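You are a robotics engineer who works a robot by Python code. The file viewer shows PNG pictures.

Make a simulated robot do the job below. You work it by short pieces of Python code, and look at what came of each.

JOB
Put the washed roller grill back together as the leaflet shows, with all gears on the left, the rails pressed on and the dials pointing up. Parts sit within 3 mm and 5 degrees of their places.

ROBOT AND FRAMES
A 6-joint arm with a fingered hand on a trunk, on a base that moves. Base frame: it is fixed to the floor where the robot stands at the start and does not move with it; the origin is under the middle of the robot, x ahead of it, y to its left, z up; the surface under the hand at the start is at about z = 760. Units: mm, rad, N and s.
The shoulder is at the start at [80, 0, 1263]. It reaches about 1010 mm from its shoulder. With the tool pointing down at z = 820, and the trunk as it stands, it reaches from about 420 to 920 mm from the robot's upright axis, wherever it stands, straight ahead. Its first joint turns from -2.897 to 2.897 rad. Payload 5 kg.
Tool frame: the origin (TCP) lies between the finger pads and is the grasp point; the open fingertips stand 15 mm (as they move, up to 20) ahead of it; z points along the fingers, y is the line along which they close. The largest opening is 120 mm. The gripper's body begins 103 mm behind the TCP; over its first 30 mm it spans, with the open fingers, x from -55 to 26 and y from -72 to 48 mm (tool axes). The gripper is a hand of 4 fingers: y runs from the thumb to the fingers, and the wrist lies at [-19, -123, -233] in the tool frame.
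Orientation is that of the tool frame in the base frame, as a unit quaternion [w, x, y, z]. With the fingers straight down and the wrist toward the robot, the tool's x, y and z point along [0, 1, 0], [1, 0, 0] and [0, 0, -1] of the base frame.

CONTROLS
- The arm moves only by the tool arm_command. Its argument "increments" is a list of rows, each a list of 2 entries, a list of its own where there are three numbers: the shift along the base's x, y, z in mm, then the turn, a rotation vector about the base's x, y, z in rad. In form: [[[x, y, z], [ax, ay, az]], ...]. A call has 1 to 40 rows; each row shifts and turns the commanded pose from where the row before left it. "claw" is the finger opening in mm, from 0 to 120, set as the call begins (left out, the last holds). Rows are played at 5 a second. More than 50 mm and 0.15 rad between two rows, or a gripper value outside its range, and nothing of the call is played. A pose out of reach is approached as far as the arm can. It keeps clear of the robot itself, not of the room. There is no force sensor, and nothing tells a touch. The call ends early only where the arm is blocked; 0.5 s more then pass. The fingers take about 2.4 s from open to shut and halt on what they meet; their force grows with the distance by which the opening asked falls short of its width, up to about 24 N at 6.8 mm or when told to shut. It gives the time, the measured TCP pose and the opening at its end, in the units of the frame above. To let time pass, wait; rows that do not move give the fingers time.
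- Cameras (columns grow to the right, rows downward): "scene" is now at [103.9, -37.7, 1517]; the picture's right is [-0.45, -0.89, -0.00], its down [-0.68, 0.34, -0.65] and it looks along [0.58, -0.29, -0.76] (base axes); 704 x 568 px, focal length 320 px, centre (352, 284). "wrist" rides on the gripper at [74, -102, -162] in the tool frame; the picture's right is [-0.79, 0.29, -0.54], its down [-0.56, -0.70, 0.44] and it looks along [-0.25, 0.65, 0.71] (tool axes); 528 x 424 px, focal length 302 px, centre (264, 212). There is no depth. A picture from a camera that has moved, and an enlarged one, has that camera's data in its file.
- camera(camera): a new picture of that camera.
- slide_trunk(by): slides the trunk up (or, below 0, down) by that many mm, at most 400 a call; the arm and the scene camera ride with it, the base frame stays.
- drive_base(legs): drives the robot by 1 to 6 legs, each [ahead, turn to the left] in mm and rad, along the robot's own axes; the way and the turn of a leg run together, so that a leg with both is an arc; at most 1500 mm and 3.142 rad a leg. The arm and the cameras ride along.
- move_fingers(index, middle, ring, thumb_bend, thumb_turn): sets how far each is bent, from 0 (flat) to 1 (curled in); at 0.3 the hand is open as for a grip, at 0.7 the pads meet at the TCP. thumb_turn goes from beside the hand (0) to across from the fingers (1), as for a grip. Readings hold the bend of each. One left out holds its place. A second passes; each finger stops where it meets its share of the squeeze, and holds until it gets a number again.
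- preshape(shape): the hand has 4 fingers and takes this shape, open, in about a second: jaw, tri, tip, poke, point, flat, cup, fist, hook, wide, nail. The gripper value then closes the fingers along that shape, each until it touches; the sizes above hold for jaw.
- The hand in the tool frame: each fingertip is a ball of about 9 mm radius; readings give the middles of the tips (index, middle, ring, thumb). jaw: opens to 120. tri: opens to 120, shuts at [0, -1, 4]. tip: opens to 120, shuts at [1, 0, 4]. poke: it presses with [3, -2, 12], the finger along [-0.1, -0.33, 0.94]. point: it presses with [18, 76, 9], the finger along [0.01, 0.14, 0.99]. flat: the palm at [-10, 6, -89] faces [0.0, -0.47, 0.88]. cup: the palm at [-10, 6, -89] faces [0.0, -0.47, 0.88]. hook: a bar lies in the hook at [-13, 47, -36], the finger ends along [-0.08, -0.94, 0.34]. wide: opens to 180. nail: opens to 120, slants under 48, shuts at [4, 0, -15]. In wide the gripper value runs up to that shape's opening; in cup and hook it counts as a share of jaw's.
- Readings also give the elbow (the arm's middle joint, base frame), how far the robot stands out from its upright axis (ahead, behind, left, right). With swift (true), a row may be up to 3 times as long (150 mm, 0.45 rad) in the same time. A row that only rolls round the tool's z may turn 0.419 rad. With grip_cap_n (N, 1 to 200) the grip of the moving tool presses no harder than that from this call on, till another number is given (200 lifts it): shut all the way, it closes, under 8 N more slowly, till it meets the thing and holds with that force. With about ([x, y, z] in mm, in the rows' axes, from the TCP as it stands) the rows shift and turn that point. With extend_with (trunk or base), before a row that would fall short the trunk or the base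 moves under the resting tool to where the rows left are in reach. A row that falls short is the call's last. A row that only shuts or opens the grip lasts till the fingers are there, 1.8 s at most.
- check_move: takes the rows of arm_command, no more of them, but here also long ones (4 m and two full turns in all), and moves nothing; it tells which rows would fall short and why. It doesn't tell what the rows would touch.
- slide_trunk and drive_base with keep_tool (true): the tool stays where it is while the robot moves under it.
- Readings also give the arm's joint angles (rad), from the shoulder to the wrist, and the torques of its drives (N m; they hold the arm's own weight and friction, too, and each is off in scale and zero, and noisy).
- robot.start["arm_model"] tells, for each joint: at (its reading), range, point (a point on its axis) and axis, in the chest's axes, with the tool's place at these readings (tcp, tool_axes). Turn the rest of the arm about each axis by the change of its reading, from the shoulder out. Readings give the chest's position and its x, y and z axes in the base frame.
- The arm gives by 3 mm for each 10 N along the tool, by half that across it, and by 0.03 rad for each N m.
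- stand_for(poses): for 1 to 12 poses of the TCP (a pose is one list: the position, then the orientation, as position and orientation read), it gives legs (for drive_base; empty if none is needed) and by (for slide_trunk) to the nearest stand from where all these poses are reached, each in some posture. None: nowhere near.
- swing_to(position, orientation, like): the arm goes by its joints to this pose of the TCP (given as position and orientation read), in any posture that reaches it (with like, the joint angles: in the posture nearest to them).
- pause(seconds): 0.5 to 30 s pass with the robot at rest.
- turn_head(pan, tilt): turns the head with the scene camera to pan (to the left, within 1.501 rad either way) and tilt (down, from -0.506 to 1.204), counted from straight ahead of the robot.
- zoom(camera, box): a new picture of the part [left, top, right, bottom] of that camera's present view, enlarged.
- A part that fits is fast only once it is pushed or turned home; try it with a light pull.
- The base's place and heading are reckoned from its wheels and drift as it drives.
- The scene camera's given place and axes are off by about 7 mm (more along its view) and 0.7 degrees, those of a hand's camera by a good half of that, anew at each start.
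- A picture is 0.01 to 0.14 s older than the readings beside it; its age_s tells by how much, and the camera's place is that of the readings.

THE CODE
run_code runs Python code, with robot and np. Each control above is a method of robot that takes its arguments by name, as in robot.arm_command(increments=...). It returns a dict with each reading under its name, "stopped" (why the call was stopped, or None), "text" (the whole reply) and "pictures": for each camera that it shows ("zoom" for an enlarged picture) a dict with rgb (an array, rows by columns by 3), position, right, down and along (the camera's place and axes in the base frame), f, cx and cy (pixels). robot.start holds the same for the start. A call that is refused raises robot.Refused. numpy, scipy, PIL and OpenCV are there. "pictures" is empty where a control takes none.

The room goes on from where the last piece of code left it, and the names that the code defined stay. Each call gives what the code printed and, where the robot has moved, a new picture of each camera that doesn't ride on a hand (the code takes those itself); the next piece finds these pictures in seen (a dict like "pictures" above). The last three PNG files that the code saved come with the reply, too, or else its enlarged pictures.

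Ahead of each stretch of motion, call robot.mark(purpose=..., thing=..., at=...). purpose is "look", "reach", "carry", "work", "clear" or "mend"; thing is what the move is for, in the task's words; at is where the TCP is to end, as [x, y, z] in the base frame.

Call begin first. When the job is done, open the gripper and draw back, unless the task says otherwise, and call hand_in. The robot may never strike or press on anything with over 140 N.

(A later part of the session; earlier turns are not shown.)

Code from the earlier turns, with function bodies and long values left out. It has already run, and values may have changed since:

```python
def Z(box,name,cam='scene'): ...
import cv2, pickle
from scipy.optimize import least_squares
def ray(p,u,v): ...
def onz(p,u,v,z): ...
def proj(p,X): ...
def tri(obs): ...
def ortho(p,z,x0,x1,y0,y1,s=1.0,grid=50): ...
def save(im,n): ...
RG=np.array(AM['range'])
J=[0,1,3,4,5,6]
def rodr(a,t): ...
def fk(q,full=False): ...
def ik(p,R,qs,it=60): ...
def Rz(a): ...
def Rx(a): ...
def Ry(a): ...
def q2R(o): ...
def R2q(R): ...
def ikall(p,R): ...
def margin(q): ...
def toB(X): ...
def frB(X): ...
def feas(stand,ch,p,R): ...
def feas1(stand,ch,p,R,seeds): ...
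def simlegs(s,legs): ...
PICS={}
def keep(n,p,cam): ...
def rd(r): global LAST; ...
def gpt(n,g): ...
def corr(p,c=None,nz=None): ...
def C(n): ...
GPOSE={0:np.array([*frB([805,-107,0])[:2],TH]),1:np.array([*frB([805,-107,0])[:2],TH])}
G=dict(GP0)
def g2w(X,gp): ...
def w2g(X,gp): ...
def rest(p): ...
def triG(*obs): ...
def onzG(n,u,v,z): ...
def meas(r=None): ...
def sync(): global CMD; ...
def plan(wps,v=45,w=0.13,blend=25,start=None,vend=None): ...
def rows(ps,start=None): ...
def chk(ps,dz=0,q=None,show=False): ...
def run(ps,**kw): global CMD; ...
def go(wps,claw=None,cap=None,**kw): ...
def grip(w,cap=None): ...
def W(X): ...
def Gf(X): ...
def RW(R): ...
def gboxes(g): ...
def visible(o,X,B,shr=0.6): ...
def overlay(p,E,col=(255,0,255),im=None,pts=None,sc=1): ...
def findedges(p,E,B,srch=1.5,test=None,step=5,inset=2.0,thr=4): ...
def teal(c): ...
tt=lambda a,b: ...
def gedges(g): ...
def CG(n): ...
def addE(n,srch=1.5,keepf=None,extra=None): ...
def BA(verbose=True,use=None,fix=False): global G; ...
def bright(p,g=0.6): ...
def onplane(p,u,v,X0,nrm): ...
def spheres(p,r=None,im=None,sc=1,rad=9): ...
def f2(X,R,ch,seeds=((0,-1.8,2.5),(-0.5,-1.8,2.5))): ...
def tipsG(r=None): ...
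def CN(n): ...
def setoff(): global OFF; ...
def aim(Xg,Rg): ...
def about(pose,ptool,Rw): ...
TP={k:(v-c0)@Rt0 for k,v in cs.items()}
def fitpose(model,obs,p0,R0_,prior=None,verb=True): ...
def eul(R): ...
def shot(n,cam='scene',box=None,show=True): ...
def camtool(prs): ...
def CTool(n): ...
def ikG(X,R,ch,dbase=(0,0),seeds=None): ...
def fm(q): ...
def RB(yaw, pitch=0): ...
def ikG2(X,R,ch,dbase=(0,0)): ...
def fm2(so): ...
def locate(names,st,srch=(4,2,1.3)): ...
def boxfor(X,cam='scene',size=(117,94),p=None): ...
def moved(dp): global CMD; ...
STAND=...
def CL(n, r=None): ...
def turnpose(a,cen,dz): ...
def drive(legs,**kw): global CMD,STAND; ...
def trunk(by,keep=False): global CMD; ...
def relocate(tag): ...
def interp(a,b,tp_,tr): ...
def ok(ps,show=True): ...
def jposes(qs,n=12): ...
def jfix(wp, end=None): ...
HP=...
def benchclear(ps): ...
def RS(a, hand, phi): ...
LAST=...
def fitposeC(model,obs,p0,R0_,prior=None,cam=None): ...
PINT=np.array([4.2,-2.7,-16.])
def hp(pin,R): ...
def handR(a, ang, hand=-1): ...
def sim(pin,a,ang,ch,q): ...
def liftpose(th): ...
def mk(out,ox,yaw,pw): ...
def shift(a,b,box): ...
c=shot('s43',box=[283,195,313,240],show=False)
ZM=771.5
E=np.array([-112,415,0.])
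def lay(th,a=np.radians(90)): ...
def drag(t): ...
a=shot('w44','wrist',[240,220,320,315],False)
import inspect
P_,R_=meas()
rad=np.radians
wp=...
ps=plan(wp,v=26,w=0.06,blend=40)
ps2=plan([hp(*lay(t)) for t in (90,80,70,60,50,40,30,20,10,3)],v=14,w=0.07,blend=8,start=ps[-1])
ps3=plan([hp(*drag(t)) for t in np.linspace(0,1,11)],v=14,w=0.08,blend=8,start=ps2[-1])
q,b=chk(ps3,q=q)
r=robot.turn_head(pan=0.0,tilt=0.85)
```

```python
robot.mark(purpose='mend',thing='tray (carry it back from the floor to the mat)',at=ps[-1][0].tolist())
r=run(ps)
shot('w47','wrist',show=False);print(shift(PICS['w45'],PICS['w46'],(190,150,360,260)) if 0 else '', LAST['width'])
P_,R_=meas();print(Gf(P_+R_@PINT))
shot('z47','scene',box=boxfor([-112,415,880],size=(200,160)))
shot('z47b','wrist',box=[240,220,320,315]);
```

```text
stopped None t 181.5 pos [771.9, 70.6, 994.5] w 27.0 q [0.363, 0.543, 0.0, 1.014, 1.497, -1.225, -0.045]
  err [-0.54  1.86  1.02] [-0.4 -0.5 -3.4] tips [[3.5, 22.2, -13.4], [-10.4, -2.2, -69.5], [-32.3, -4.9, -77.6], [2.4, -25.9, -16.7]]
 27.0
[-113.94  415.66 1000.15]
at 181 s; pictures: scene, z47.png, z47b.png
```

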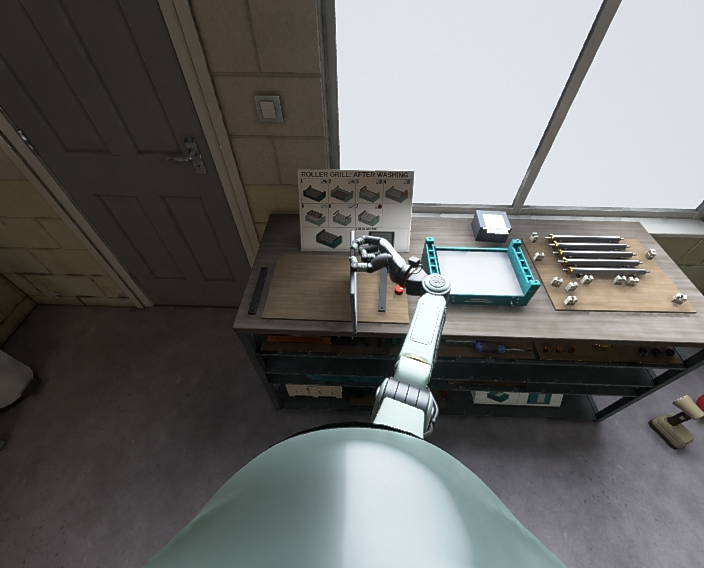

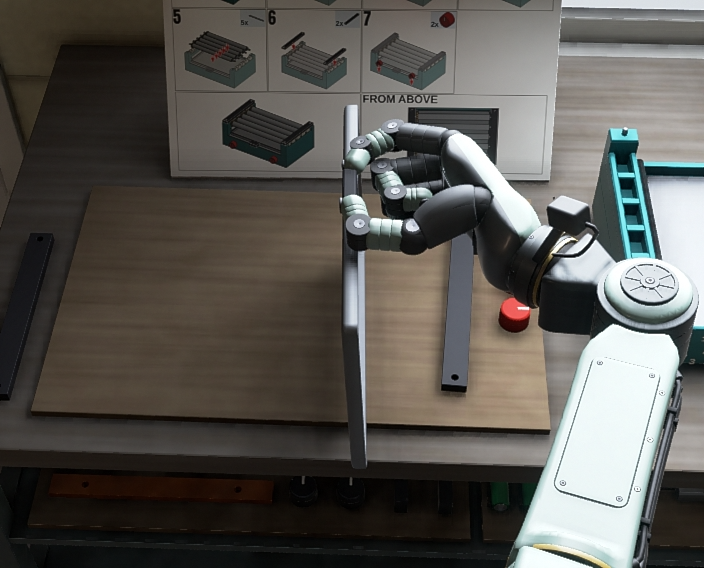

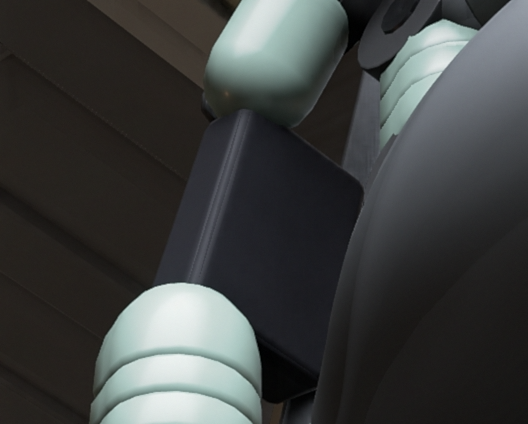

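```python
a=cv2.resize(PICS['w46']['rgb'][200:330,220:340],None,fx=5,fy=5,interpolation=cv2.INTER_CUBIC);b=cv2.resize(PICS['w47']['rgb'][200:330,220:340],None,fx=5,fy=5,interpolation=cv2.INTER_CUBIC)
from PIL import Image
Image.fromarray(bright(np.hstack([a,b])) if 1 else 0).save('cmp.png')
c=CG('z47')
for X in ([-247,415,794],[23,415,794],[-247,415,979],[23,415,979]): print(X,proj(c,X))
```

```text
Traceback (most recent call last):
  File "code100", line 3, in <module>
    Image.fromarray(bright(np.hstack([a,b])) if 1 else 0).save('cmp.png')
                    ~~~~~~^^^^^^^^^^^^^^^^^^
  File "code23", line 3, in bright
    x=p['rgb']/255.;x=(x/np.percentile(x,99.5)).clip(0,1)**g;return (x*255).astype(np.uint8)
      ~^^^^^^^
IndexError: only integers, slices (`:`), ellipsis (`...`), numpy.newaxis (`None`) and integer or boolean arrays are valid indices
at 181 s; pictures: none, as the robot has not moved
```

```python
Image.fromarray(bright({'rgb':np.hstack([a,b])})).save('cmp.png')
c=CG('z47')
for X in ([-247,415,794],[23,415,794],[-247,415,979],[23,415,979]): print(X,proj(c,X))
```

```text
[-247, 415, 794] [346.37 467.4 ]
[23, 415, 794] [356.75 239.64]
[-247, 415, 979] [345.59 333.79]
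[23, 415, 979] [357.55  97.6 ]
at 181 s; pictures: cmp.png
```

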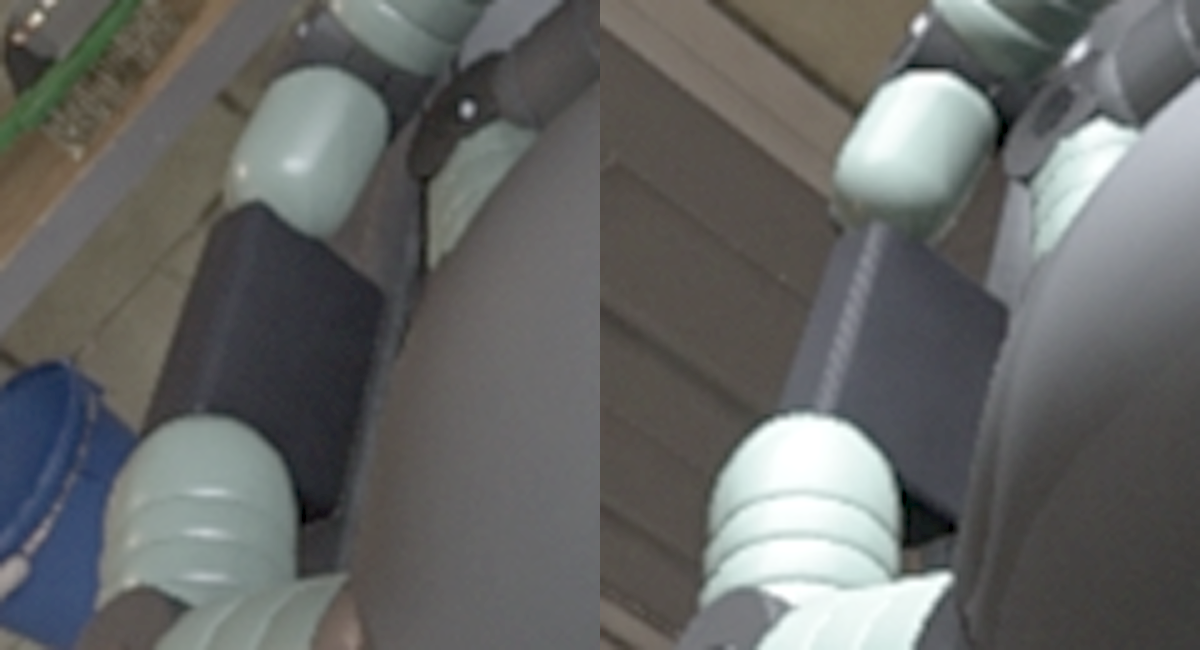

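```python
def lay2(th,L=207.5):
    t=np.radians(th);a=np.radians(90);xT=np.array([0,1.,0])
    pin=E+xT*(L*np.cos(t)-9*np.sin(t)+9+22*min(1,(90-th)/50))+[0,0,ZM+L*np.sin(t)+9.5*np.cos(t)]
    return pin,handR(a,np.radians(max(0,th-5.5*th/90)))
setoff()
ps=plan([hp(*lay2(t)) for t in (88,80,70,60,50,40,30,20,10,3)],v=16,w=0.08,blend=6);print(len(ps),ok(ps))
robot.mark(purpose='mend',thing='tray (lay it flat on the mat)',at=ps[-1][0].tolist())
r=run(ps)
shot('w48','wrist');P_,R_=meas();print(Gf(P_+R_@PINT))
shot('z48','scene',box=boxfor([-112,540,780],size=(200,160)));
```

```text
rows 24 bad [] min margin 0.78 max step 0.09 elbow z 1021 q end [-0.36  0.6   0.    0.94 -0.25 -0.91  0.49]
every row is in reach
24 True
stopped None t 186.7 pos [850.7, 273.3, 776.0] w 27.1 q [-0.36, 0.595, 0.0, 0.942, -0.262, -0.904, 0.503]
  err [1.2  0.4  1.29] [-2.1 -2.5 -5.8] tips [[5.1, 21.7, -13.9], [-10.4, -2.2, -69.5], [-32.3, -4.9, -77.6], [2.4, -25.9, -16.7]]
[-109.9   651.99  792.1 ]
at 187 s; pictures: scene, w48.png, z48.png
```

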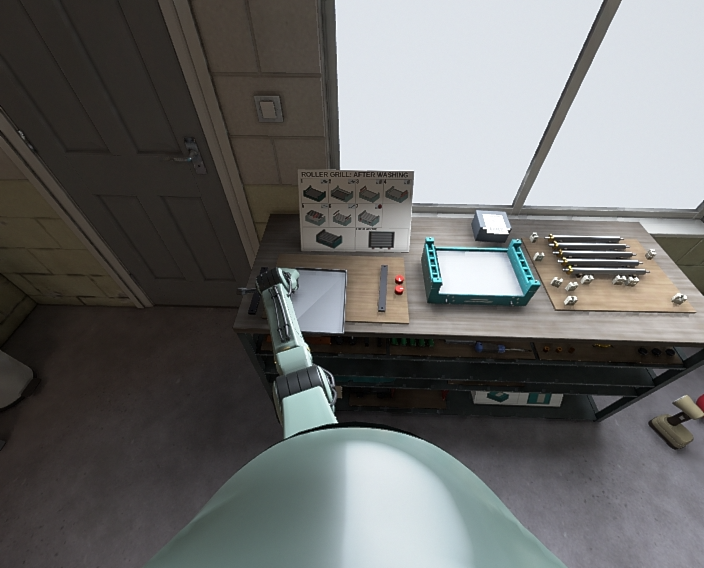

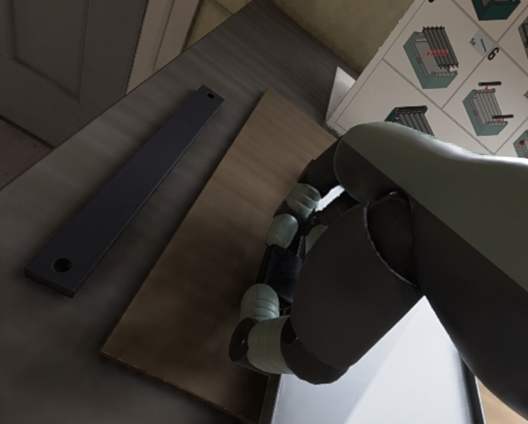

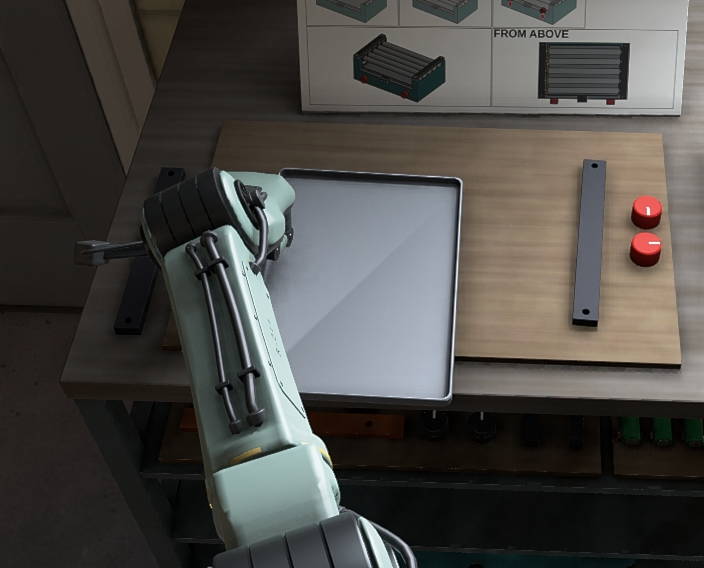

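```python
p=shot('z48b','wrist',box=[230,215,330,315],show=False);Image.fromarray(bright(p)).save('cmp.png')
c=CG('z48')
for (u,v) in [(463,177),(452,401),(280,167)]: print(onzG('z48',u,v,783.5))
```

```text
[ 27.4  439.99 783.5 ]
[-240.78  437.    783.5 ]
[ 34.66 630.38 783.5 ]
at 187 s; pictures: cmp.png
```

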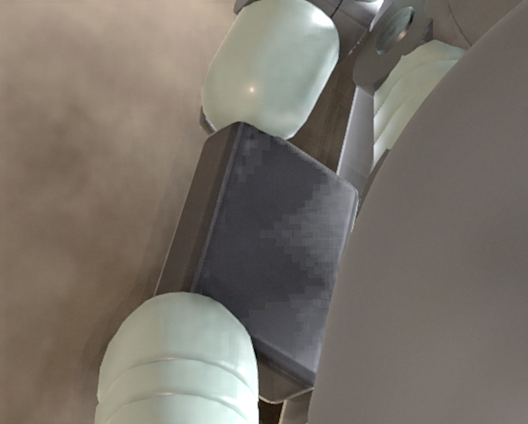

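```python
for (u,v,z) in [(163,346,771),(681,362,771),(62,381,763),(700,402,763)]: print(onzG('z48',u,v,z))
P_,R_=meas();pin0=Gf(P_+R_@PINT);print(pin0)
def drag2(t):
    a=np.radians(90+102*t);c0_=np.array([pin0[0],pin0[1]-112,0]);c=c0_+(np.array([-155,505,0])-c0_)*t**1.5
    return c+112*np.array([np.cos(a),np.sin(a),0])+[0,0,790.5-4*t],handR(a,np.radians(2.5))
setoff()
ps=plan([hp(*drag2(t)) for t in np.linspace(0.05,1,11)],v=14,w=0.08,blend=8);print(len(ps),ok(ps))
```

```text
[-183.97  706.9   771.  ]
[-184.1   231.44  771.  ]
[-220.02  793.04  763.  ]
[-220.95  216.33  763.  ]
[-109.9   651.99  792.1 ]
rows 25 bad [] min margin 0.25 max step 0.12 elbow z 1006 q end [ 0.07  0.55  0.    1.    0.65 -1.75 -1.76]
every row is in reach
25 True
at 187 s; pictures: scene
```

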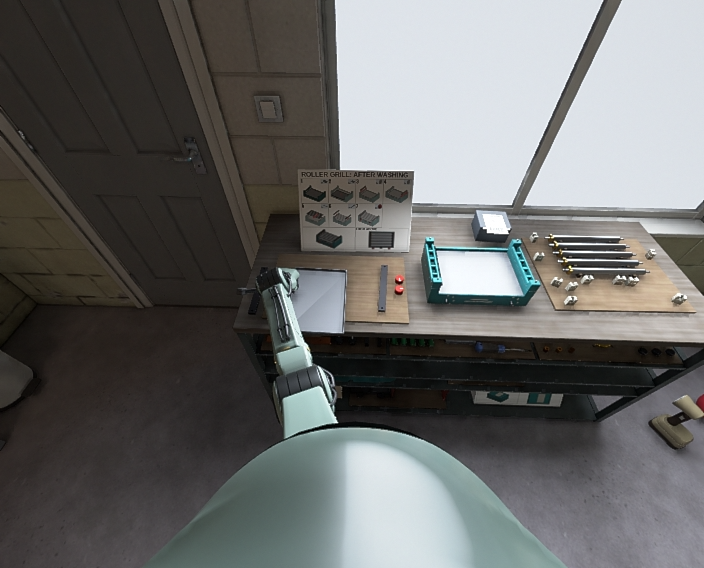

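```python
robot.mark(purpose='carry',thing='tray (turn its handle toward me on the mat)',at=ps[-1][0].tolist())
r=run(ps[:13])
p=shot('z49b','wrist',box=[230,215,330,315],show=False);Image.fromarray(bright(p)).save('cmp.png');print(LAST['width'])
```

```text
stopped None t 189.7 pos [731.1, 256.0, 770.2] w 27.1 q [-0.115, 0.387, 0.0, 1.272, 0.532, -1.229, -0.86]
  err [ 1.23 -0.91 -0.79] [ 2.6 -3.2 -0.7] tips [[5.5, 21.9, -14.1], [-10.4, -2.2, -69.5], [-32.3, -4.9, -77.6], [4.5, -25.6, -15.8]]
27.1
at 190 s; pictures: scene, cmp.png
```

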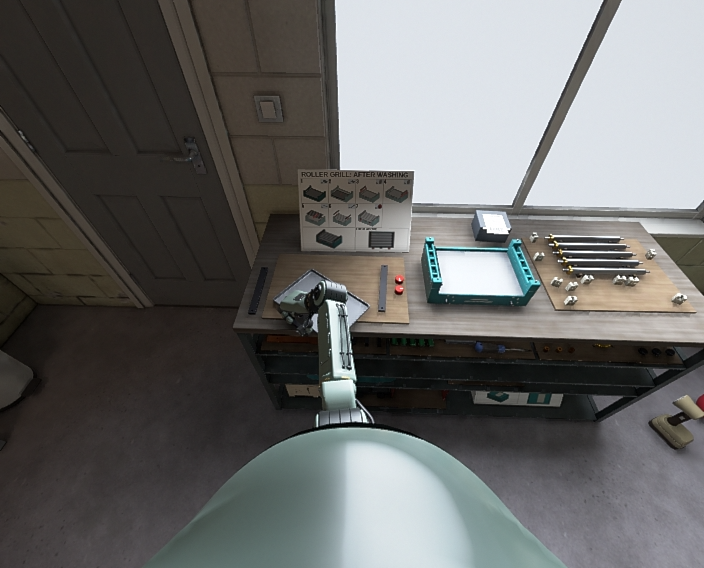

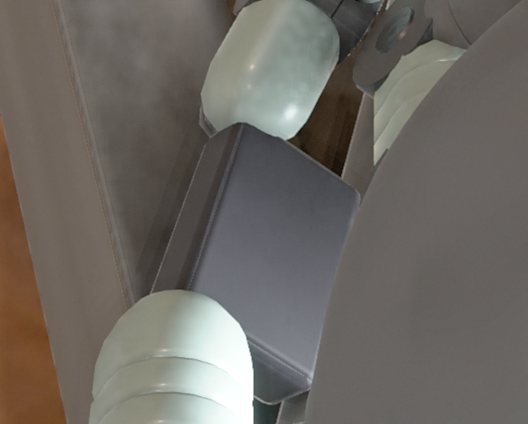

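```python
r=run(plan([hp(*drag2(t)) for t in np.linspace(0.65,1,6)],v=14,w=0.08,blend=8))
p=shot('z50b','wrist',box=[230,215,330,315],show=False);Image.fromarray(bright(p)).save('cmp.png');print(LAST['width'])
shot('w50','wrist');shot('z50','scene',box=boxfor([-150,505,780],size=(160,129)));P_,R_=meas();print(Gf(P_+R_@PINT))
```

```text
stopped None t 192.7 pos [647.9, 174.5, 769.4] w 27.0 q [0.073, 0.553, 0.0, 1.0, 0.649, -1.752, -1.758]
  err [0.19 1.13 0.28] [-1.1 -0.3 -2.5] tips [[3.5, 21.8, -14.1], [-10.4, -2.2, -69.5], [-32.3, -4.9, -77.6], [4.5, -25.6, -15.8]]
27.0
[-265.71  482.04  785.5 ]
at 193 s; pictures: scene, cmp.png, w50.png, z50.png
```

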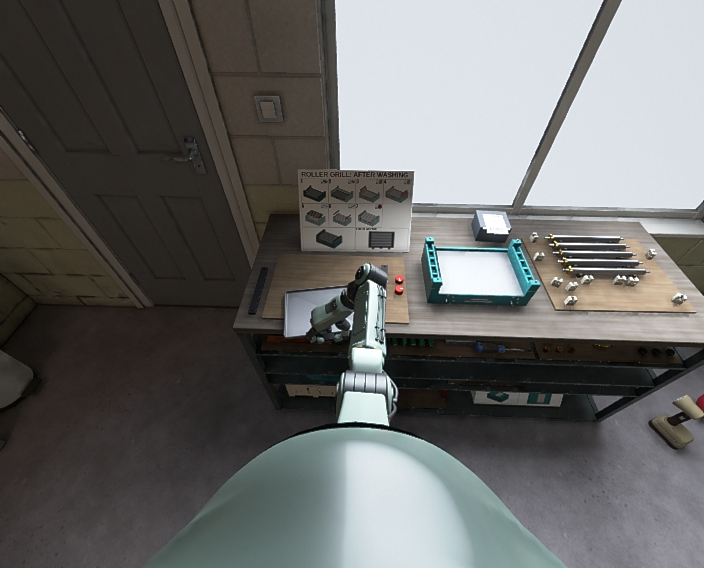

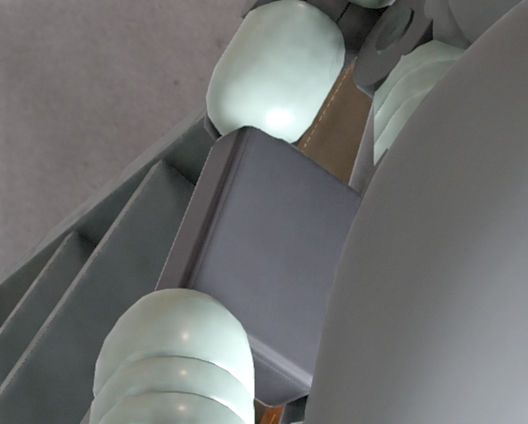

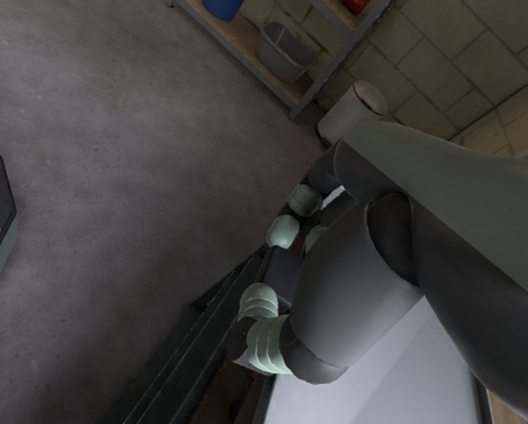

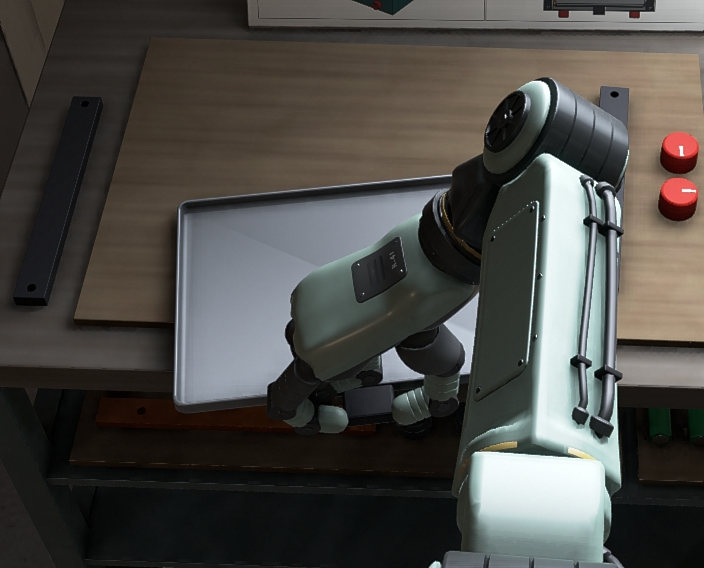

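```python
a=onzG('z50',178,201,783.5);b=onzG('z50',173,404,786);c=onzG('z50',450,174,783.5);print(a,b,c)
d=(a-b);ang=np.degrees(np.arctan2(d[1],d[0]));e=c-a;print(ang,np.linalg.norm(d),np.degrees(np.arctan2(e[1],e[0]))+90)
ctr=(a+b)/2+135*np.array([np.sin(np.radians(ang)),-np.cos(np.radians(ang)),0]);print(ctr)
print(tipsG())
```

```text
[-78.71 646.7  783.5 ] [-261.48  618.03  786.  ] [-43.41 436.53 783.5 ]
8.91438956690526 185.02351922215777 9.534238130305098
[-149.17  499.    784.75]
[[-270.26  506.16  784.23]
 [-248.85  484.72  838.26]
 [-226.49  486.57  845.27]
 [-261.2   459.6   784.7 ]]
at 193 s; pictures: none, as the robot has not moved
```

```python
print(RG,HP.shape)
cp=np.array(LAST['chest position']);cR=np.array(LAST['chest axes']).T;print(Gf(cp))
for ch in (1368,1330,1400):
  print('chest',ch)
  for X,yaw,pt in [((-330,450,776),22,11),((-247,483,776),22,11),((-247,483,835),22,11),((-262,420,835),20,14),((-300,310,835),15,14),((-315,200,832),13,14),((-315,0,830),13,14),((-240,0,829),13,14),((-165,0,829),13,14)]:
    print(X,fm2(ikG2(np.array(X,float),RB(yaw,pt),ch)))
```

```text
[[-2.86  2.86]
 [-1.15  2.16]
 [ 0.    0.  ]
 [ 0.03  2.57]
 [-2.86  2.86]
 [-2.01  2.01]
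 [-3.    3.  ]] (11, 3)
[-871.35  386.96 1368.5 ]
chest 1368
(-330, 450, 776) 0.81(-0.3 1.0 -0.5 1.9)|0.76(-0.3 -2.1 0.5 -1.2)
(-247, 483, 776) 0.82(-0.1 0.8 -0.4 2.2)|0.57(-0.1 -2.3 0.4 -1.0)
(-247, 483, 835) 0.56(-0.2 0.6 -0.5 2.4)|0.33(-0.2 -2.5 0.5 -0.7)
(-262, 420, 835) 0.85(-0.2 0.9 -0.6 2.1)|0.64(-0.2 -2.2 0.6 -1.0)
(-300, 310, 835) 0.82(-0.3 1.1 -0.8 1.9)|0.80(-0.3 -2.1 0.8 -1.3)
(-315, 200, 832) 0.94(-0.1 1.1 -1.0 1.7)|0.87(-0.1 -2.0 1.0 -1.4)
(-315, 0, 830) 0.73(0.3 1.2 -1.3 1.5)|0.74(0.3 -1.9 1.3 -1.6)
(-240, 0, 829) 0.87(0.4 1.2 -1.1 1.5)|0.87(0.4 -1.9 1.1 -1.7)
(-165, 0, 829) 0.50(0.6 1.3 -1.0 1.3)|0.50(0.6 -1.8 1.0 -1.8)
chest 1330
(-330, 450, 776) 0.76(-0.4 0.9 -0.5 2.1)|0.60(-0.4 -2.3 0.5 -1.0)
(-247, 483, 776) 0.63(-0.2 0.7 -0.5 2.4)|0.40(-0.2 -2.5 0.5 -0.8)
(-247, 483, 835) 0.45(-0.2 0.5 -0.6 2.6)|0.24(-0.2 -2.6 0.6 -0.6)
(-262, 420, 835) 0.73(-0.2 0.8 -0.6 2.3)|0.52(-0.2 -2.3 0.6 -0.9)
(-300, 310, 835) 0.70(-0.3 1.0 -0.8 2.0)|0.70(-0.3 -2.1 0.8 -1.1)
(-315, 200, 832) 0.81(-0.1 1.1 -1.1 1.8)|0.81(-0.1 -2.0 1.1 -1.3)
(-315, 0, 830) 0.69(0.3 1.2 -1.3 1.6)|0.69(0.3 -2.0 1.3 -1.5)
(-240, 0, 829) 0.83(0.4 1.2 -1.2 1.6)|0.83(0.4 -2.0 1.2 -1.5)
(-165, 0, 829) 0.78(0.5 1.2 -1.0 1.6)|0.78(0.5 -1.9 1.0 -1.6)
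chest 1400
(-330, 450, 776) 0.84(-0.3 1.2 -0.4 1.8)|0.84(-0.3 -1.9 0.4 -1.4)
(-247, 483, 776) 1.04(-0.1 1.1 -0.3 2.0)|0.78(-0.1 -2.1 0.3 -1.2)
(-247, 483, 835) 0.68(-0.2 0.7 -0.5 2.3)|0.44(-0.2 -2.4 0.5 -0.8)
(-262, 420, 835) 0.95(-0.2 1.0 -0.5 2.0)|0.77(-0.2 -2.1 0.5 -1.2)
(-300, 310, 835) 0.92(-0.2 1.2 -0.8 1.7)|0.89(-0.2 -2.0 0.8 -1.4)
(-315, 200, 832) 1.00(-0.1 1.2 -1.0 1.6)|0.92(-0.1 -1.9 1.0 -1.5)
(-315, 0, 830) 0.78(0.3 1.2 -1.2 1.4)|0.78(0.3 -1.9 1.2 -1.8)
(-240, 0, 829) 0.67(0.5 1.3 -1.1 1.3)|0.67(0.5 -1.8 1.1 -1.8)
(-165, 0, 829) ---
at 193 s; pictures: none, as the robot has not moved
```

```python
setoff();P_,R_=meas();pin=Gf(P_+R_@PINT)
tgt=hp(pin+[-8,-1,-3],handR(rad(192),rad(1.0)))
robot.mark(purpose='carry',thing='tray (set it flat, handle over the edge)',at=tgt[0].tolist())
r=go([tgt],v=6);tq1=np.array(LAST['joint torques'])
robot.mark(purpose='clear',thing='tray',at=tgt[0].tolist())
r=grip(46);print(tq1,LAST['joint torques'])
shot('w51','wrist',box=[200,190,360,350]);shot('z51','scene',box=boxfor([-150,505,780],size=(160,129)));print(tipsG())
```

```text
rows 4 bad [] min margin 0.26 max step 0.03 elbow z 1032 q end [ 0.08  0.51  0.    1.07  0.65 -1.75 -1.76]
stopped None t 193.9 pos [640.7, 176.3, 768.5] w 27.0 q [0.077, 0.504, 0.0, 1.082, 0.653, -1.754, -1.754]
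  err [0.38 1.2  2.28] [-2.4  0.3 -3.4] tips [[3.5, 21.8, -14.1], [-10.4, -2.2, -69.5], [-32.3, -4.9, -77.6], [4.5, -25.6, -15.8]]
stopped None t 195.5 pos [640.6, 175.1, 767.0] w 45.4 q [0.079, 0.504, 0.0, 1.079, 0.651, -1.754, -1.756]
  err [ 0.28 -0.    0.78] [-2.4  0.3 -3.4] tips [[3.1, 31.8, -14.7], [-11.6, -4.0, -56.4], [-33.0, -8.8, -66.4], [3.2, -33.0, -16.3]]
[-1.44 20.27 -0.92  8.2   1.14 -0.46 -0.12] [-1.18, 19.11, -1.04, 8.26, 1.25, -0.21, -0.02]
[[-279.31  514.03  782.54]
 [-256.59  481.2   823.07]
 [-234.44  480.73  832.56]
 [-265.99  450.6   782.53]]
at 196 s; pictures: scene, w51.png, z51.png
```

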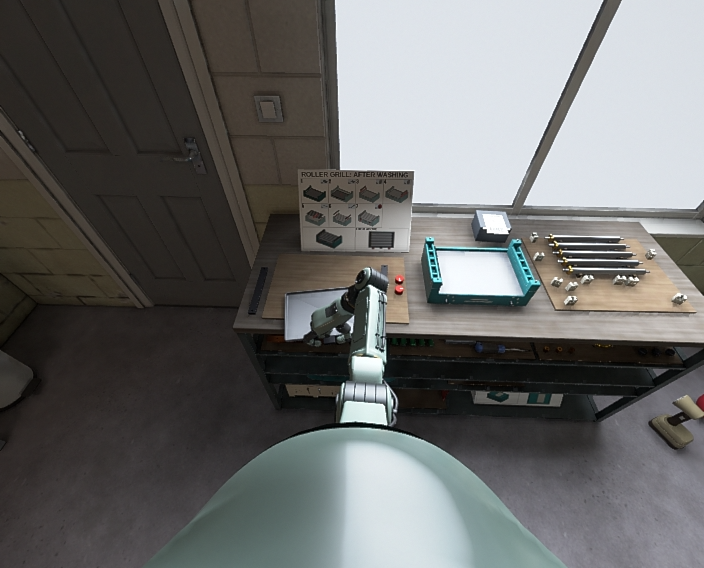

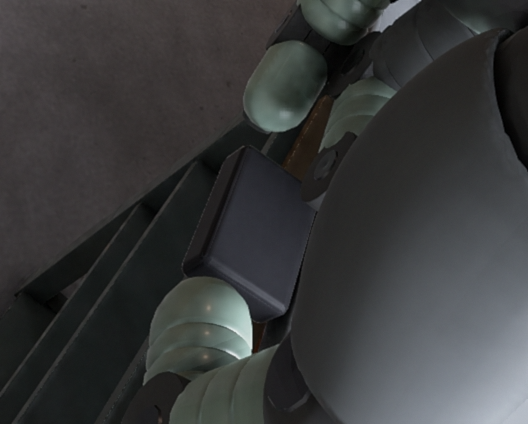

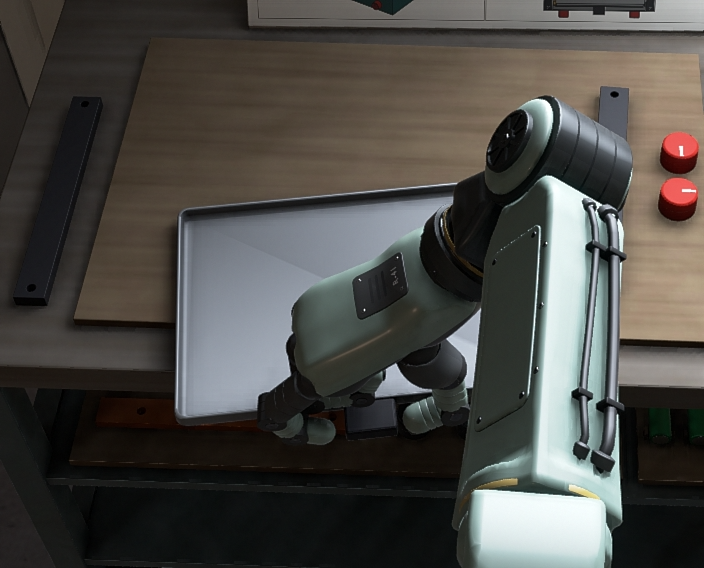

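```python
print(HP)
setoff();P_,R_=meas();Xg=Gf(P_);Rg=RW(np.eye(3)).T@R_
up=aim(Xg+[-10,0,70],Rg);ps0=plan([up],v=30);qa,_=chk(ps0)
for X,yaw,pt in [((-300,500,900),22,0),((-300,500,900),22,-10),((-310,480,880),22,-10),((-305,470,850),22,5),((-300,462,777),22,14),((-285,468,777),22,14),((-250,483,777),22,14),((-250,483,777),22,22),((-250,483,830),22,22)]:
    print(X,yaw,pt,fm2(ikG2(np.array(X,float),RB(yaw,pt),1368.5)))
qb=[q for q in ikG2(np.array([-310,480,880.]),RB(22,-10),1368.5) if q[5]<0][0];print(qa,qb)
wp=jposes([qa,qb],n=20)
for p,R in wp[::2]:
    X=Gf(p+HP@R.T);print(np.round(Gf(p)),np.round(X[np.argmin(X[:,2])]),np.round(X[:,0].min()))
```

```text
[[ -60.  -80.   14.]
 [ -60.  -80. -155.]
 [ -60.   88.   14.]
 [ -60.   88. -155.]
 [  29.  -80.   14.]
 [  29.  -80. -155.]
 [  29.   88.   14.]
 [  29.   88. -155.]
 [ 100. -125. -185.]
 [ 100.  -85. -145.]
 [ -19. -123. -233.]]
rows 5 bad [] min margin 0.08 max step 0.07 elbow z 1025 q end [ 0.08  0.48  0.    1.32  0.69 -1.93 -1.62]
(-300, 500, 900) 22 0 0.13(-0.3 0.2 -1.0 2.9)
(-300, 500, 900) 22 -10 0.07(-0.2 0.2 -1.2 2.9)
(-310, 480, 880) 22 -10 0.14(-0.2 0.2 -1.2 2.9)
(-305, 470, 850) 22 5 0.42(-0.3 0.5 -0.7 2.6)|0.19(-0.3 -2.7 0.7 -0.6)
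(-300, 462, 777) 22 14 0.88(-0.3 1.2 -0.4 1.8)|0.88(-0.3 -2.0 0.4 -1.3)
(-285, 468, 777) 22 14 0.92(-0.2 1.1 -0.4 1.9)|0.85(-0.2 -2.0 0.4 -1.3)
(-250, 483, 777) 22 14 1.00(-0.2 1.1 -0.4 2.0)|0.78(-0.2 -2.1 0.3 -1.2)
(-250, 483, 777) 22 22 1.03(-0.1 1.8 -0.3 1.2)|1.03(-0.1 -1.3 0.3 -1.9)
(-250, 483, 830) 22 22 0.97(-0.2 1.3 -0.3 1.7)|0.97(-0.2 -1.8 0.3 -1.4)
[ 0.08  0.48  0.    1.32  0.69 -1.93 -1.62] [-0.08 -0.22  0.    2.13  0.2  -1.19  2.86]
[-292.  487.  830.] [-235.  576.  808.] -372.0
[-312.  500.  821.] [-231.  558.  780.] -388.0
[-325.  517.  815.] [-237.  538.  758.] -403.0
[-331.  534.  813.] [-251.  520.  742.] -412.0
[-328.  548.  814.] [-271.  508.  732.] -419.0
[-320.  555.  818.] [-292.  504.  728.] -421.0
[-310.  552.  827.] [-312.  506.  730.] -413.0
[-302.  539.  839.] [-326.  514.  738.] -436.0
[-299.  519.  855.] [-334.  524.  753.] -466.0
[-304.  493.  871.] [-335.  533.  776.] -495.0
at 196 s; pictures: none, as the robot has not moved
```

```python
for X,yaw,pt in [((-320,500,850),32,-5),((-315,490,860),32,0),((-312,470,778),26,0),((-312,470,778),26,6),((-300,465,778),24,8)]:
    so=[q for q in ikG2(np.array(X,float),RB(yaw,pt),1368.5) if q[5]<0];print(X,yaw,pt,so)
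def poseG(q):
    p,R=fk(q);return Gf(cp+cR@p),RW(np.eye(3)).T@cR@R
HB=np.array([[x,y,z] for x in(-55,25) for y in(-78,0,84) for z in(14,-60,-150)]+[[100,-125,-185],[100,-85,-145]],float)
def boxd(X,lo,hi):
    d=np.maximum(np.maximum(np.array(lo)-X,X-np.array(hi)),0);ins=np.minimum(np.max(np.maximum(np.array(lo)-X,X-np.array(hi)),axis=1),0);return np.linalg.norm(d,axis=1)+ins
def clr(q):
    p,R=poseG(q);X=p+HB@R.T;return boxd(X,(-282,340,600),(100,660,784))
def optpath(qs,qe,n=8,cl=45,clrf=None,q2min=-0.25):
    clrf=clrf or clr
    def full(x):
        Q=np.zeros((n,7));Q[:,J]=x.reshape(n,6);return np.r_[[qs],Q,[qe]]
    def res(x):
        Q=full(x);o=[np.diff(Q,axis=0)[:,J].ravel()*1.0,(np.diff(Q,2,axis=0)[:,J]*2).ravel()]
        Pp=np.array([poseG(q)[0] for q in Q]);o.append(np.diff(Pp,axis=0).ravel()/200)
        for q in Q[1:-1]:
            o.append(np.maximum(0,cl-clrf(q))/10);o.append([max(0,q2min-q[1])*20]);o.append(np.maximum(0,0.12-np.minimum(q[J]-RG[J,0],RG[J,1]-q[J]))*20)
        return np.concatenate(o)
    x0=np.array([qs+(qe-qs)*t for t in np.arange(1,n+1)/(n+1)])[:,J].ravel()
    return full(least_squares(res,x0,max_nfev=40).x)
ps0=plan([aim(Xg+[-8,0,55],Rg)],v=30);qa,_=chk(ps0)
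qI=[q for q in ikG2(np.array([-315,490,880.]),RB(32,0),1368.5) if q[5]<0][0];print(qI,clr(qI).min(),clr(qa).min())
Q=optpath(qa,qI)
for q in Q: print(q,np.round(poseG(q)[0]),round(clr(q).min()))
```

```text
(-320, 500, 850) 32 -5 [array([-0.  , -0.26,  0.  ,  2.03,  0.44, -1.04,  2.54])]
(-315, 490, 860) 32 0 [array([ 0.05, -0.27,  0.  ,  2.01,  0.56, -0.98,  2.43])]
(-312, 470, 778) 26 0 [array([ 0.05, -0.28,  0.  ,  1.77,  0.59, -0.71,  2.38])]
(-312, 470, 778) 26 6 [array([ 0.07, -0.29,  0.  ,  1.7 ,  0.8 , -0.6 ,  2.16])]
(-300, 465, 778) 24 8 [array([ 0.06, -0.27,  0.  ,  1.66,  0.84, -0.53,  2.14])]
rows 4 bad [] min margin 0.12 max step 0.08 elbow z 1026 q end [ 0.08  0.48  0.    1.27  0.68 -1.89 -1.65]
[ 0.05 -0.27  0.    2.06  0.54 -1.03  2.46] 14.371628086641191 20.098154310226278
[ 0.08  0.48  0.    1.27  0.68 -1.89 -1.65] [-278.  484.  821.] 20
[ 0.1   0.45  0.    1.41  0.72 -1.89 -1.18] [-288.  487.  855.] 45
[ 0.13  0.39  0.    1.53  0.75 -1.88 -0.71] [-308.  492.  877.] 54
[ 0.17  0.33  0.    1.63  0.79 -1.87 -0.24] [-324.  498.  896.] 53
[ 0.21  0.25  0.    1.74  0.81 -1.83  0.22] [-333.  505.  910.] 49
[ 0.24  0.16  0.    1.83  0.82 -1.76  0.68] [-334.  511.  919.] 45
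[ 0.24  0.05  0.    1.92  0.8  -1.64  1.13] [-327.  515.  918.] 49
[ 0.21 -0.05  0.    1.99  0.74 -1.47  1.57] [-315.  513.  913.] 54
[ 0.14 -0.16  0.    2.05  0.66 -1.26  2.02] [-306.  505.  905.] 45
[ 0.05 -0.27  0.    2.06  0.54 -1.03  2.46] [-315.  490.  880.] 14
at 196 s; pictures: none, as the robot has not moved
```

```python
XI=np.array([-305,500,920.]);RI=RB(32,-5)
qI=[q for q in ikG2(XI,RI,1368.5) if q[5]<0][0];print(qI,clr(qI).min())
Q=optpath(qa,qI)
for q in Q: print(q,np.round(poseG(q)[0]),round(clr(q).min()))
wp=jfix(jposes([np.array(LAST['joint angles'])]+list(Q),n=2),end=aim(XI,RI))
ps=plan(wp,v=35,w=0.14,blend=6);print(len(ps),ok(ps))
print(min(boxd(Gf(p+HB@R.T),(-282,340,600),(100,660,784)).min() for p,R in ps[5:]))
```

```text
[-0.   -0.19  0.    2.17  0.4  -1.25  2.64] 51.284661161719676
[ 0.08  0.48  0.    1.27  0.68 -1.89 -1.65] [-278.  484.  821.] 20
[ 0.09  0.46  0.    1.41  0.68 -1.88 -1.18] [-283.  485.  855.] 45
[ 0.11  0.41  0.    1.53  0.66 -1.87 -0.7 ] [-294.  487.  877.] 51
[ 0.12  0.36  0.    1.65  0.63 -1.85 -0.22] [-303.  492.  893.] 52
[ 0.14  0.29  0.    1.77  0.6  -1.82  0.25] [-305.  499.  906.] 50
[ 0.14  0.21  0.    1.89  0.56 -1.76  0.73] [-303.  505.  916.] 47
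[ 0.13  0.12  0.    1.99  0.52 -1.68  1.21] [-297.  510.  923.] 45
[ 0.1   0.01  0.    2.06  0.48 -1.56  1.68] [-295.  510.  921.] 48
[ 0.05 -0.09  0.    2.12  0.44 -1.41  2.16] [-297.  507.  919.] 57
[-0.   -0.19  0.    2.17  0.4  -1.25  2.64] [-305.  500.  920.] 51
rows 34 bad [] min margin 0.12 max step 0.15 elbow z 960 q end [ 0.   -0.19  0.    2.17  0.41 -1.25  2.63]
every row is in reach
34 True
43.12154914938813
at 196 s; pictures: scene
```

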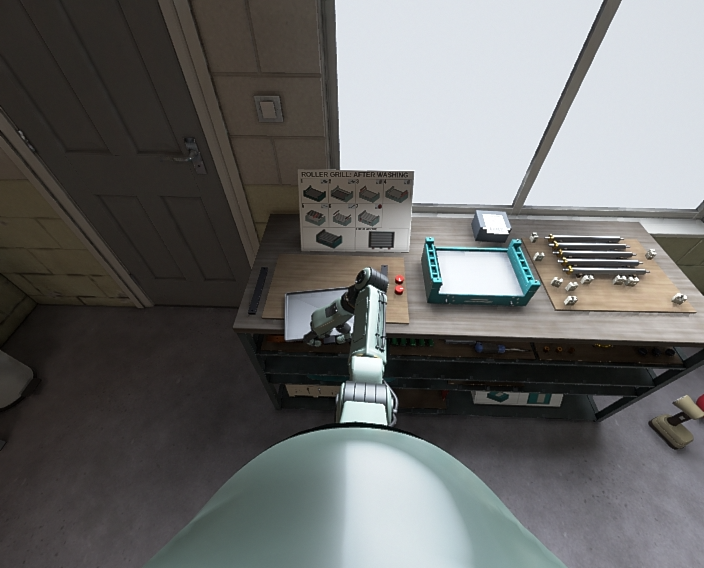

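```python
robot.mark(purpose='reach',thing='tray',at=W(np.array([-250,483,777.])).tolist())
r=run(ps)
if not r['stopped']:
    r=robot.preshape(shape='tri');rd(r);print(r['fingertips'])
shot('w52','wrist');shot('z52','scene',box=boxfor([-170,505,780],size=(160,129)));print(tipsG())
```

```text
stopped None t 202.7 pos [614.5, 203.2, 920.9] w 45.4 q [0.002, -0.187, 0.0, 2.173, 0.412, -1.25, 2.632]
  err [1.42 0.89 1.68] [ 0.7 -0.2 -1.1] tips [[3.1, 31.8, -14.7], [-11.6, -4.0, -56.4], [-33.3, -8.9, -65.2], [3.2, -33.0, -16.3]]
stopped None t 203.6 pos [614.4, 203.2, 920.6] w 111.7 q [0.003, -0.187, 0.0, 2.173, 0.412, -1.25, 2.628]
[[11.5, 66.7, 5.4], [-9.9, 65.1, 5.0], [-33.3, -8.9, -65.2], [0.9, -67.8, 3.6]]
[[-298.77  491.3   853.66]
 [-310.38  509.27  855.34]
 [-376.34  495.18  935.36]
 [-295.62  505.44  987.81]]
at 205 s; pictures: scene, w52.png, z52.png
```

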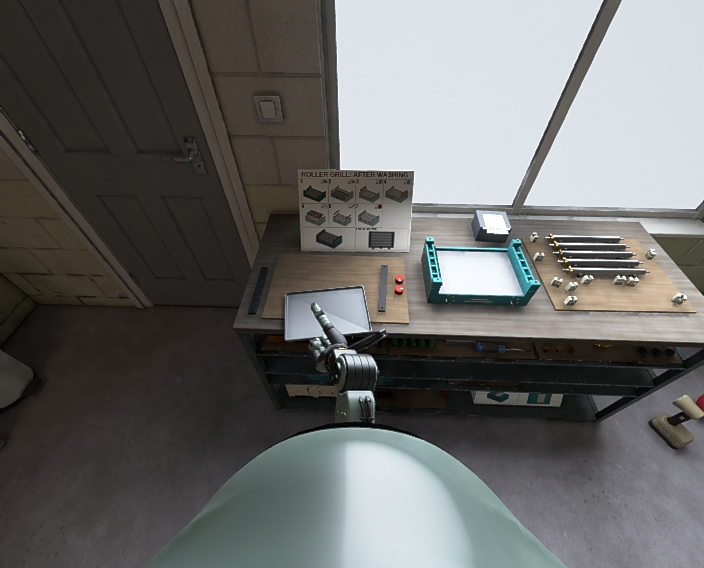

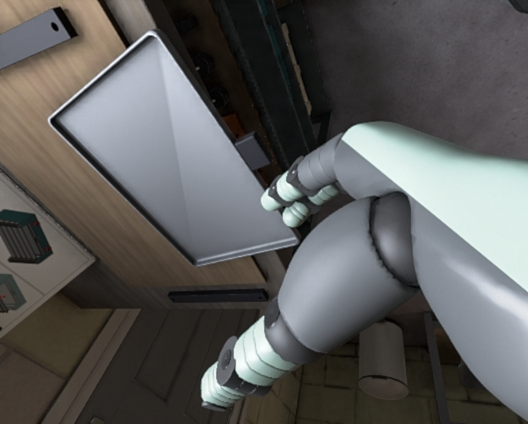

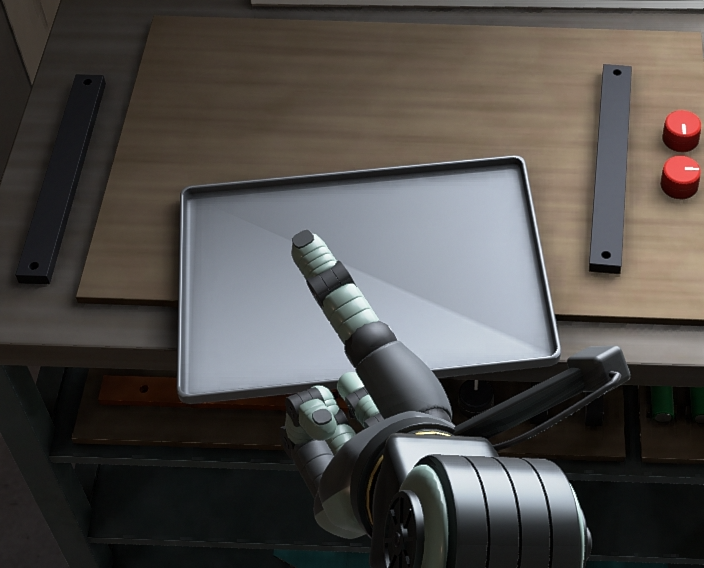

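```python
shot('w52a','wrist',box=[130,15,330,175]);shot('w52b','wrist',box=[160,150,340,295]);
```

```text
at 207 s; pictures: w52a.png, w52b.png
```

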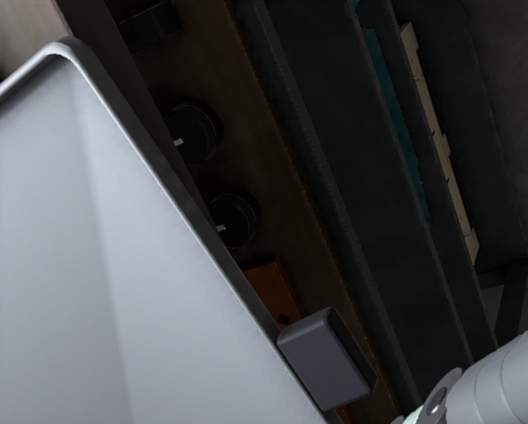

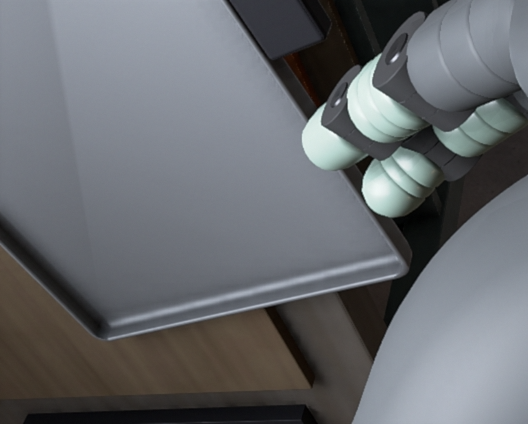

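```python
obs={'w52':{'FL':(49,121)},'w52a':{'BL':(57,42),'hBL':(328,309),'hBR':(370,391)},'w52b':{'BR':(405,274),'FR':(103,338)},'z52':{'FR':(182,188),'FL':(523,157),'BL':(559,353),'BR':(179,393)}}
pT,RT=fitposeC(TP,obs,np.array([-157,498,783.]),Rz(rad(189)));print(pT,eul(RT))
pT2,RT2=fitposeC(TP,{k:obs[k] for k in('w52','w52a','w52b')},np.array([-157,498,783.]),Rz(rad(189)));print(pT2,eul(RT2))
print(pT+RT@[95,0,0],pT+RT@[119,0,0],pT2+RT2@[95,0,0])
cw=CL('w52b');print(onz(cw,313,387,771),onz(cw,338,292,763),onz(cw,373,360,763))
```

```text
w52 [[-2.7, -1.5]]
   w52a [[-0.3, -1.6], [-2.1, 2.8], [0.1, -0.7]]
   w52b [[0.3, -0.8], [-1.9, 0.4]]
   z52 [[-1.0, 1.9], [-3.0, 1.2], [-0.6, 2.1], [-1.4, 1.8]]
   sd [0.46 0.3  0.62 0.22 0.23 0.12]
[-157.75  499.85  781.14] [  -0.03   -0.32 -170.94]
   w52 [[0.5, -0.8]]
   w52a [[0.6, -0.9], [-1.9, 2.6], [0.4, -0.9]]
   w52b [[1.0, -0.9], [-0.2, 0.5]]
   sd [0.51 0.39 0.7  0.25 0.28 0.15]
[-157.68  500.84  779.7 ] [  -0.33   -0.45 -170.64]
[-251.56  484.89  781.67] [-275.26  481.11  781.8 ] [-251.41  485.4   780.44]
[-186.25  706.73  771.  ] [-222.97  644.24  763.  ] [-222.57  696.83  763.  ]
at 207 s; pictures: none, as the robot has not moved
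```

```python
setoff()
MIDT=np.array([.3,-1,4.]);wall=np.array([-251.5,485.0,775.5]);dT=np.array([np.cos(rad(9.2)),np.sin(rad(9.2)),0])
def mp(X,R): return aim(np.array(X,float)-R@MIDT,R)
pre=mp(wall-dT*52,RB(24,8))
wp=[mp((-312,485,860),RB(28,0)),mp((-308,476,800),RB(25,5)),pre]
ps=plan(wp,v=15,w=0.08,blend=15);print(len(ps),ok(ps))
qq=np.array(LAST['joint angles'])
for p,R in ps: qq,e=ik(cR.T@(p-cp),cR.T@R,qq);print(np.round(Gf(p)),np.round(qq[1],2),np.round(Gf(p+R@[12,45,20])),end=' | ')
```

```text
rows 13 bad [] min margin 0.38 max step 0.07 elbow z 962 q end [ 0.03 -0.28  0.    1.65  0.84 -0.49  2.15]
would fall short: row 7, 8, 9, 10 (row 7: the arm would meet the robot's body; short by 5.0 mm and 0.0 rad; another posture of the arm reaches the last pose; with extend_with the robot looks for a place from which the rows are in reach)
13 False
[-306.  498.  914.] -0.2 [-286.  497.  868.] | [-308.  495.  903.] -0.22 [-287.  494.  857.] | [-311.  492.  890.] -0.25 [-289.  490.  845.] | [-313.  488.  877.] -0.27 [-291.  487.  832.] | [-315.  484.  864.] -0.29 [-292.  483.  819.] | [-316.  481.  851.] -0.3 [-292.  480.  806.] | [-315.  479.  837.] -0.3 [-291.  478.  793.] | [-314.  477.  823.] -0.31 [-289.  476.  779.] | [-313.  475.  810.] -0.31 [-287.  474.  766.] | [-312.  474.  796.] -0.3 [-285.  473.  753.] | [-310.  474.  784.] -0.29 [-282.  473.  742.] | [-308.  474.  776.] -0.29 [-280.  474.  735.] | [-307.  474.  773.] -0.28 [-279.  474.  731.] |
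at 209 s; pictures: scene
```

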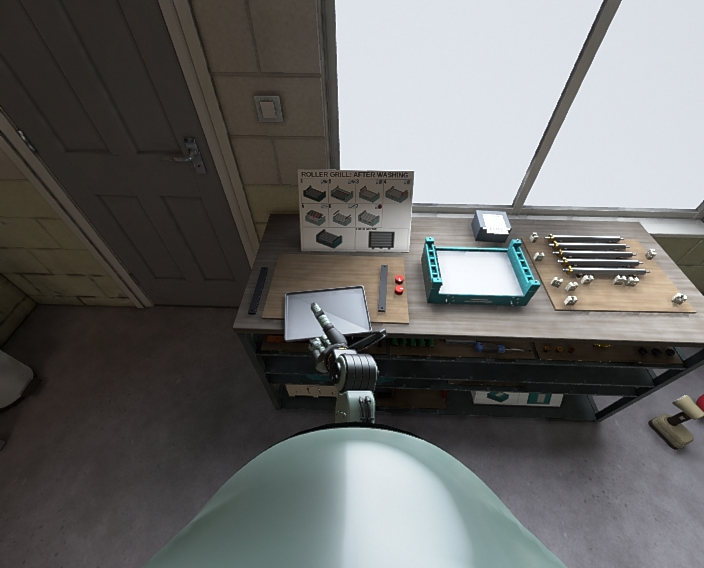

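```python
pre=mp(wall-dT*46,RB(24,5))
wp=[mp((-305,490,860),RB(31,-8)),mp((-304,480,800),RB(28,-5)),pre]
ps=plan(wp,v=15,w=0.08,blend=15);print(len(ps),ok(ps))
qq=np.array(LAST['joint angles'])
for p,R in ps: qq,e=ik(cR.T@(p-cp),cR.T@R,qq);print(np.round(Gf(p)),np.round(qq[1],2),np.round(Gf(p+R@[12,32,20])),end=' | ')
```

```text
rows 13 bad [] min margin 0.38 max step 0.12 elbow z 961 q end [ 0.01 -0.27  0.    1.68  0.7  -0.55  2.3 ]
every row is in reach
13 True
[-306.  499.  914.] -0.19 [-285.  498.  880.] | [-306.  496.  902.] -0.2 [-286.  495.  869.] | [-307.  493.  888.] -0.21 [-287.  492.  854.] | [-308.  490.  874.] -0.21 [-289.  488.  840.] | [-309.  487.  860.] -0.22 [-290.  485.  826.] | [-309.  485.  846.] -0.23 [-290.  483.  812.] | [-309.  483.  832.] -0.24 [-289.  480.  798.] | [-309.  480.  818.] -0.24 [-289.  478.  784.] | [-309.  478.  804.] -0.25 [-288.  476.  770.] | [-307.  476.  790.] -0.26 [-284.  474.  758.] | [-304.  476.  782.] -0.27 [-280.  474.  750.] | [-302.  475.  776.] -0.27 [-277.  474.  745.] | [-302.  475.  773.] -0.27 [-276.  473.  743.] |
at 212 s; pictures: scene
```

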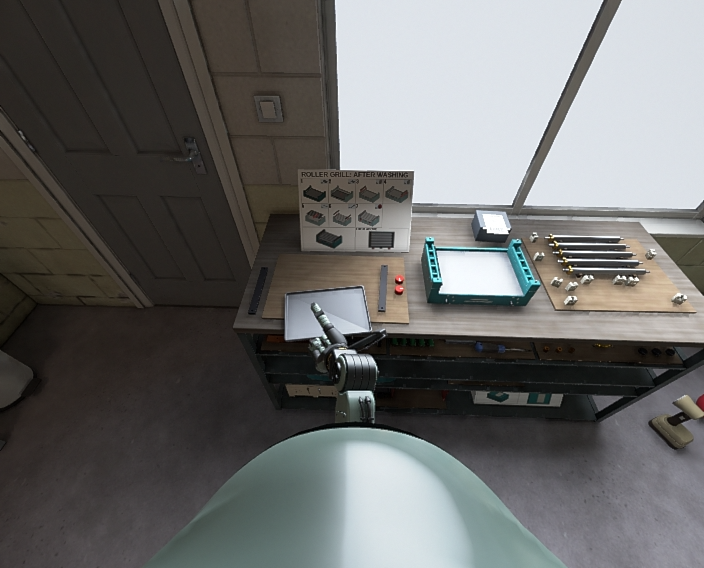

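```python
r=run(ps,claw=40.)
shot('w53','wrist',box=[150,130,380,315]);shot('z53','scene',box=boxfor([-230,490,780],size=(120,97)));print(tipsG())
```

```text
stopped None t 216.7 pos [607.6, 178.0, 774.1] w 38.3 q [0.017, -0.269, 0.0, 1.686, 0.693, -0.557, 2.302]
  err [-0.4   0.32  1.32] [-0.5  2.9  2.6] tips [[10.5, 29.1, 5.2], [-11.8, 29.8, 4.3], [-32.8, -7.2, -65.1], [-0.1, -30.4, 4.0]]
[[-290.68  468.78  745.56]
 [-300.57  488.78  744.79]
 [-375.18  478.34  775.61]
 [-300.83  475.84  804.73]]
at 217 s; pictures: scene, w53.png, z53.png
```

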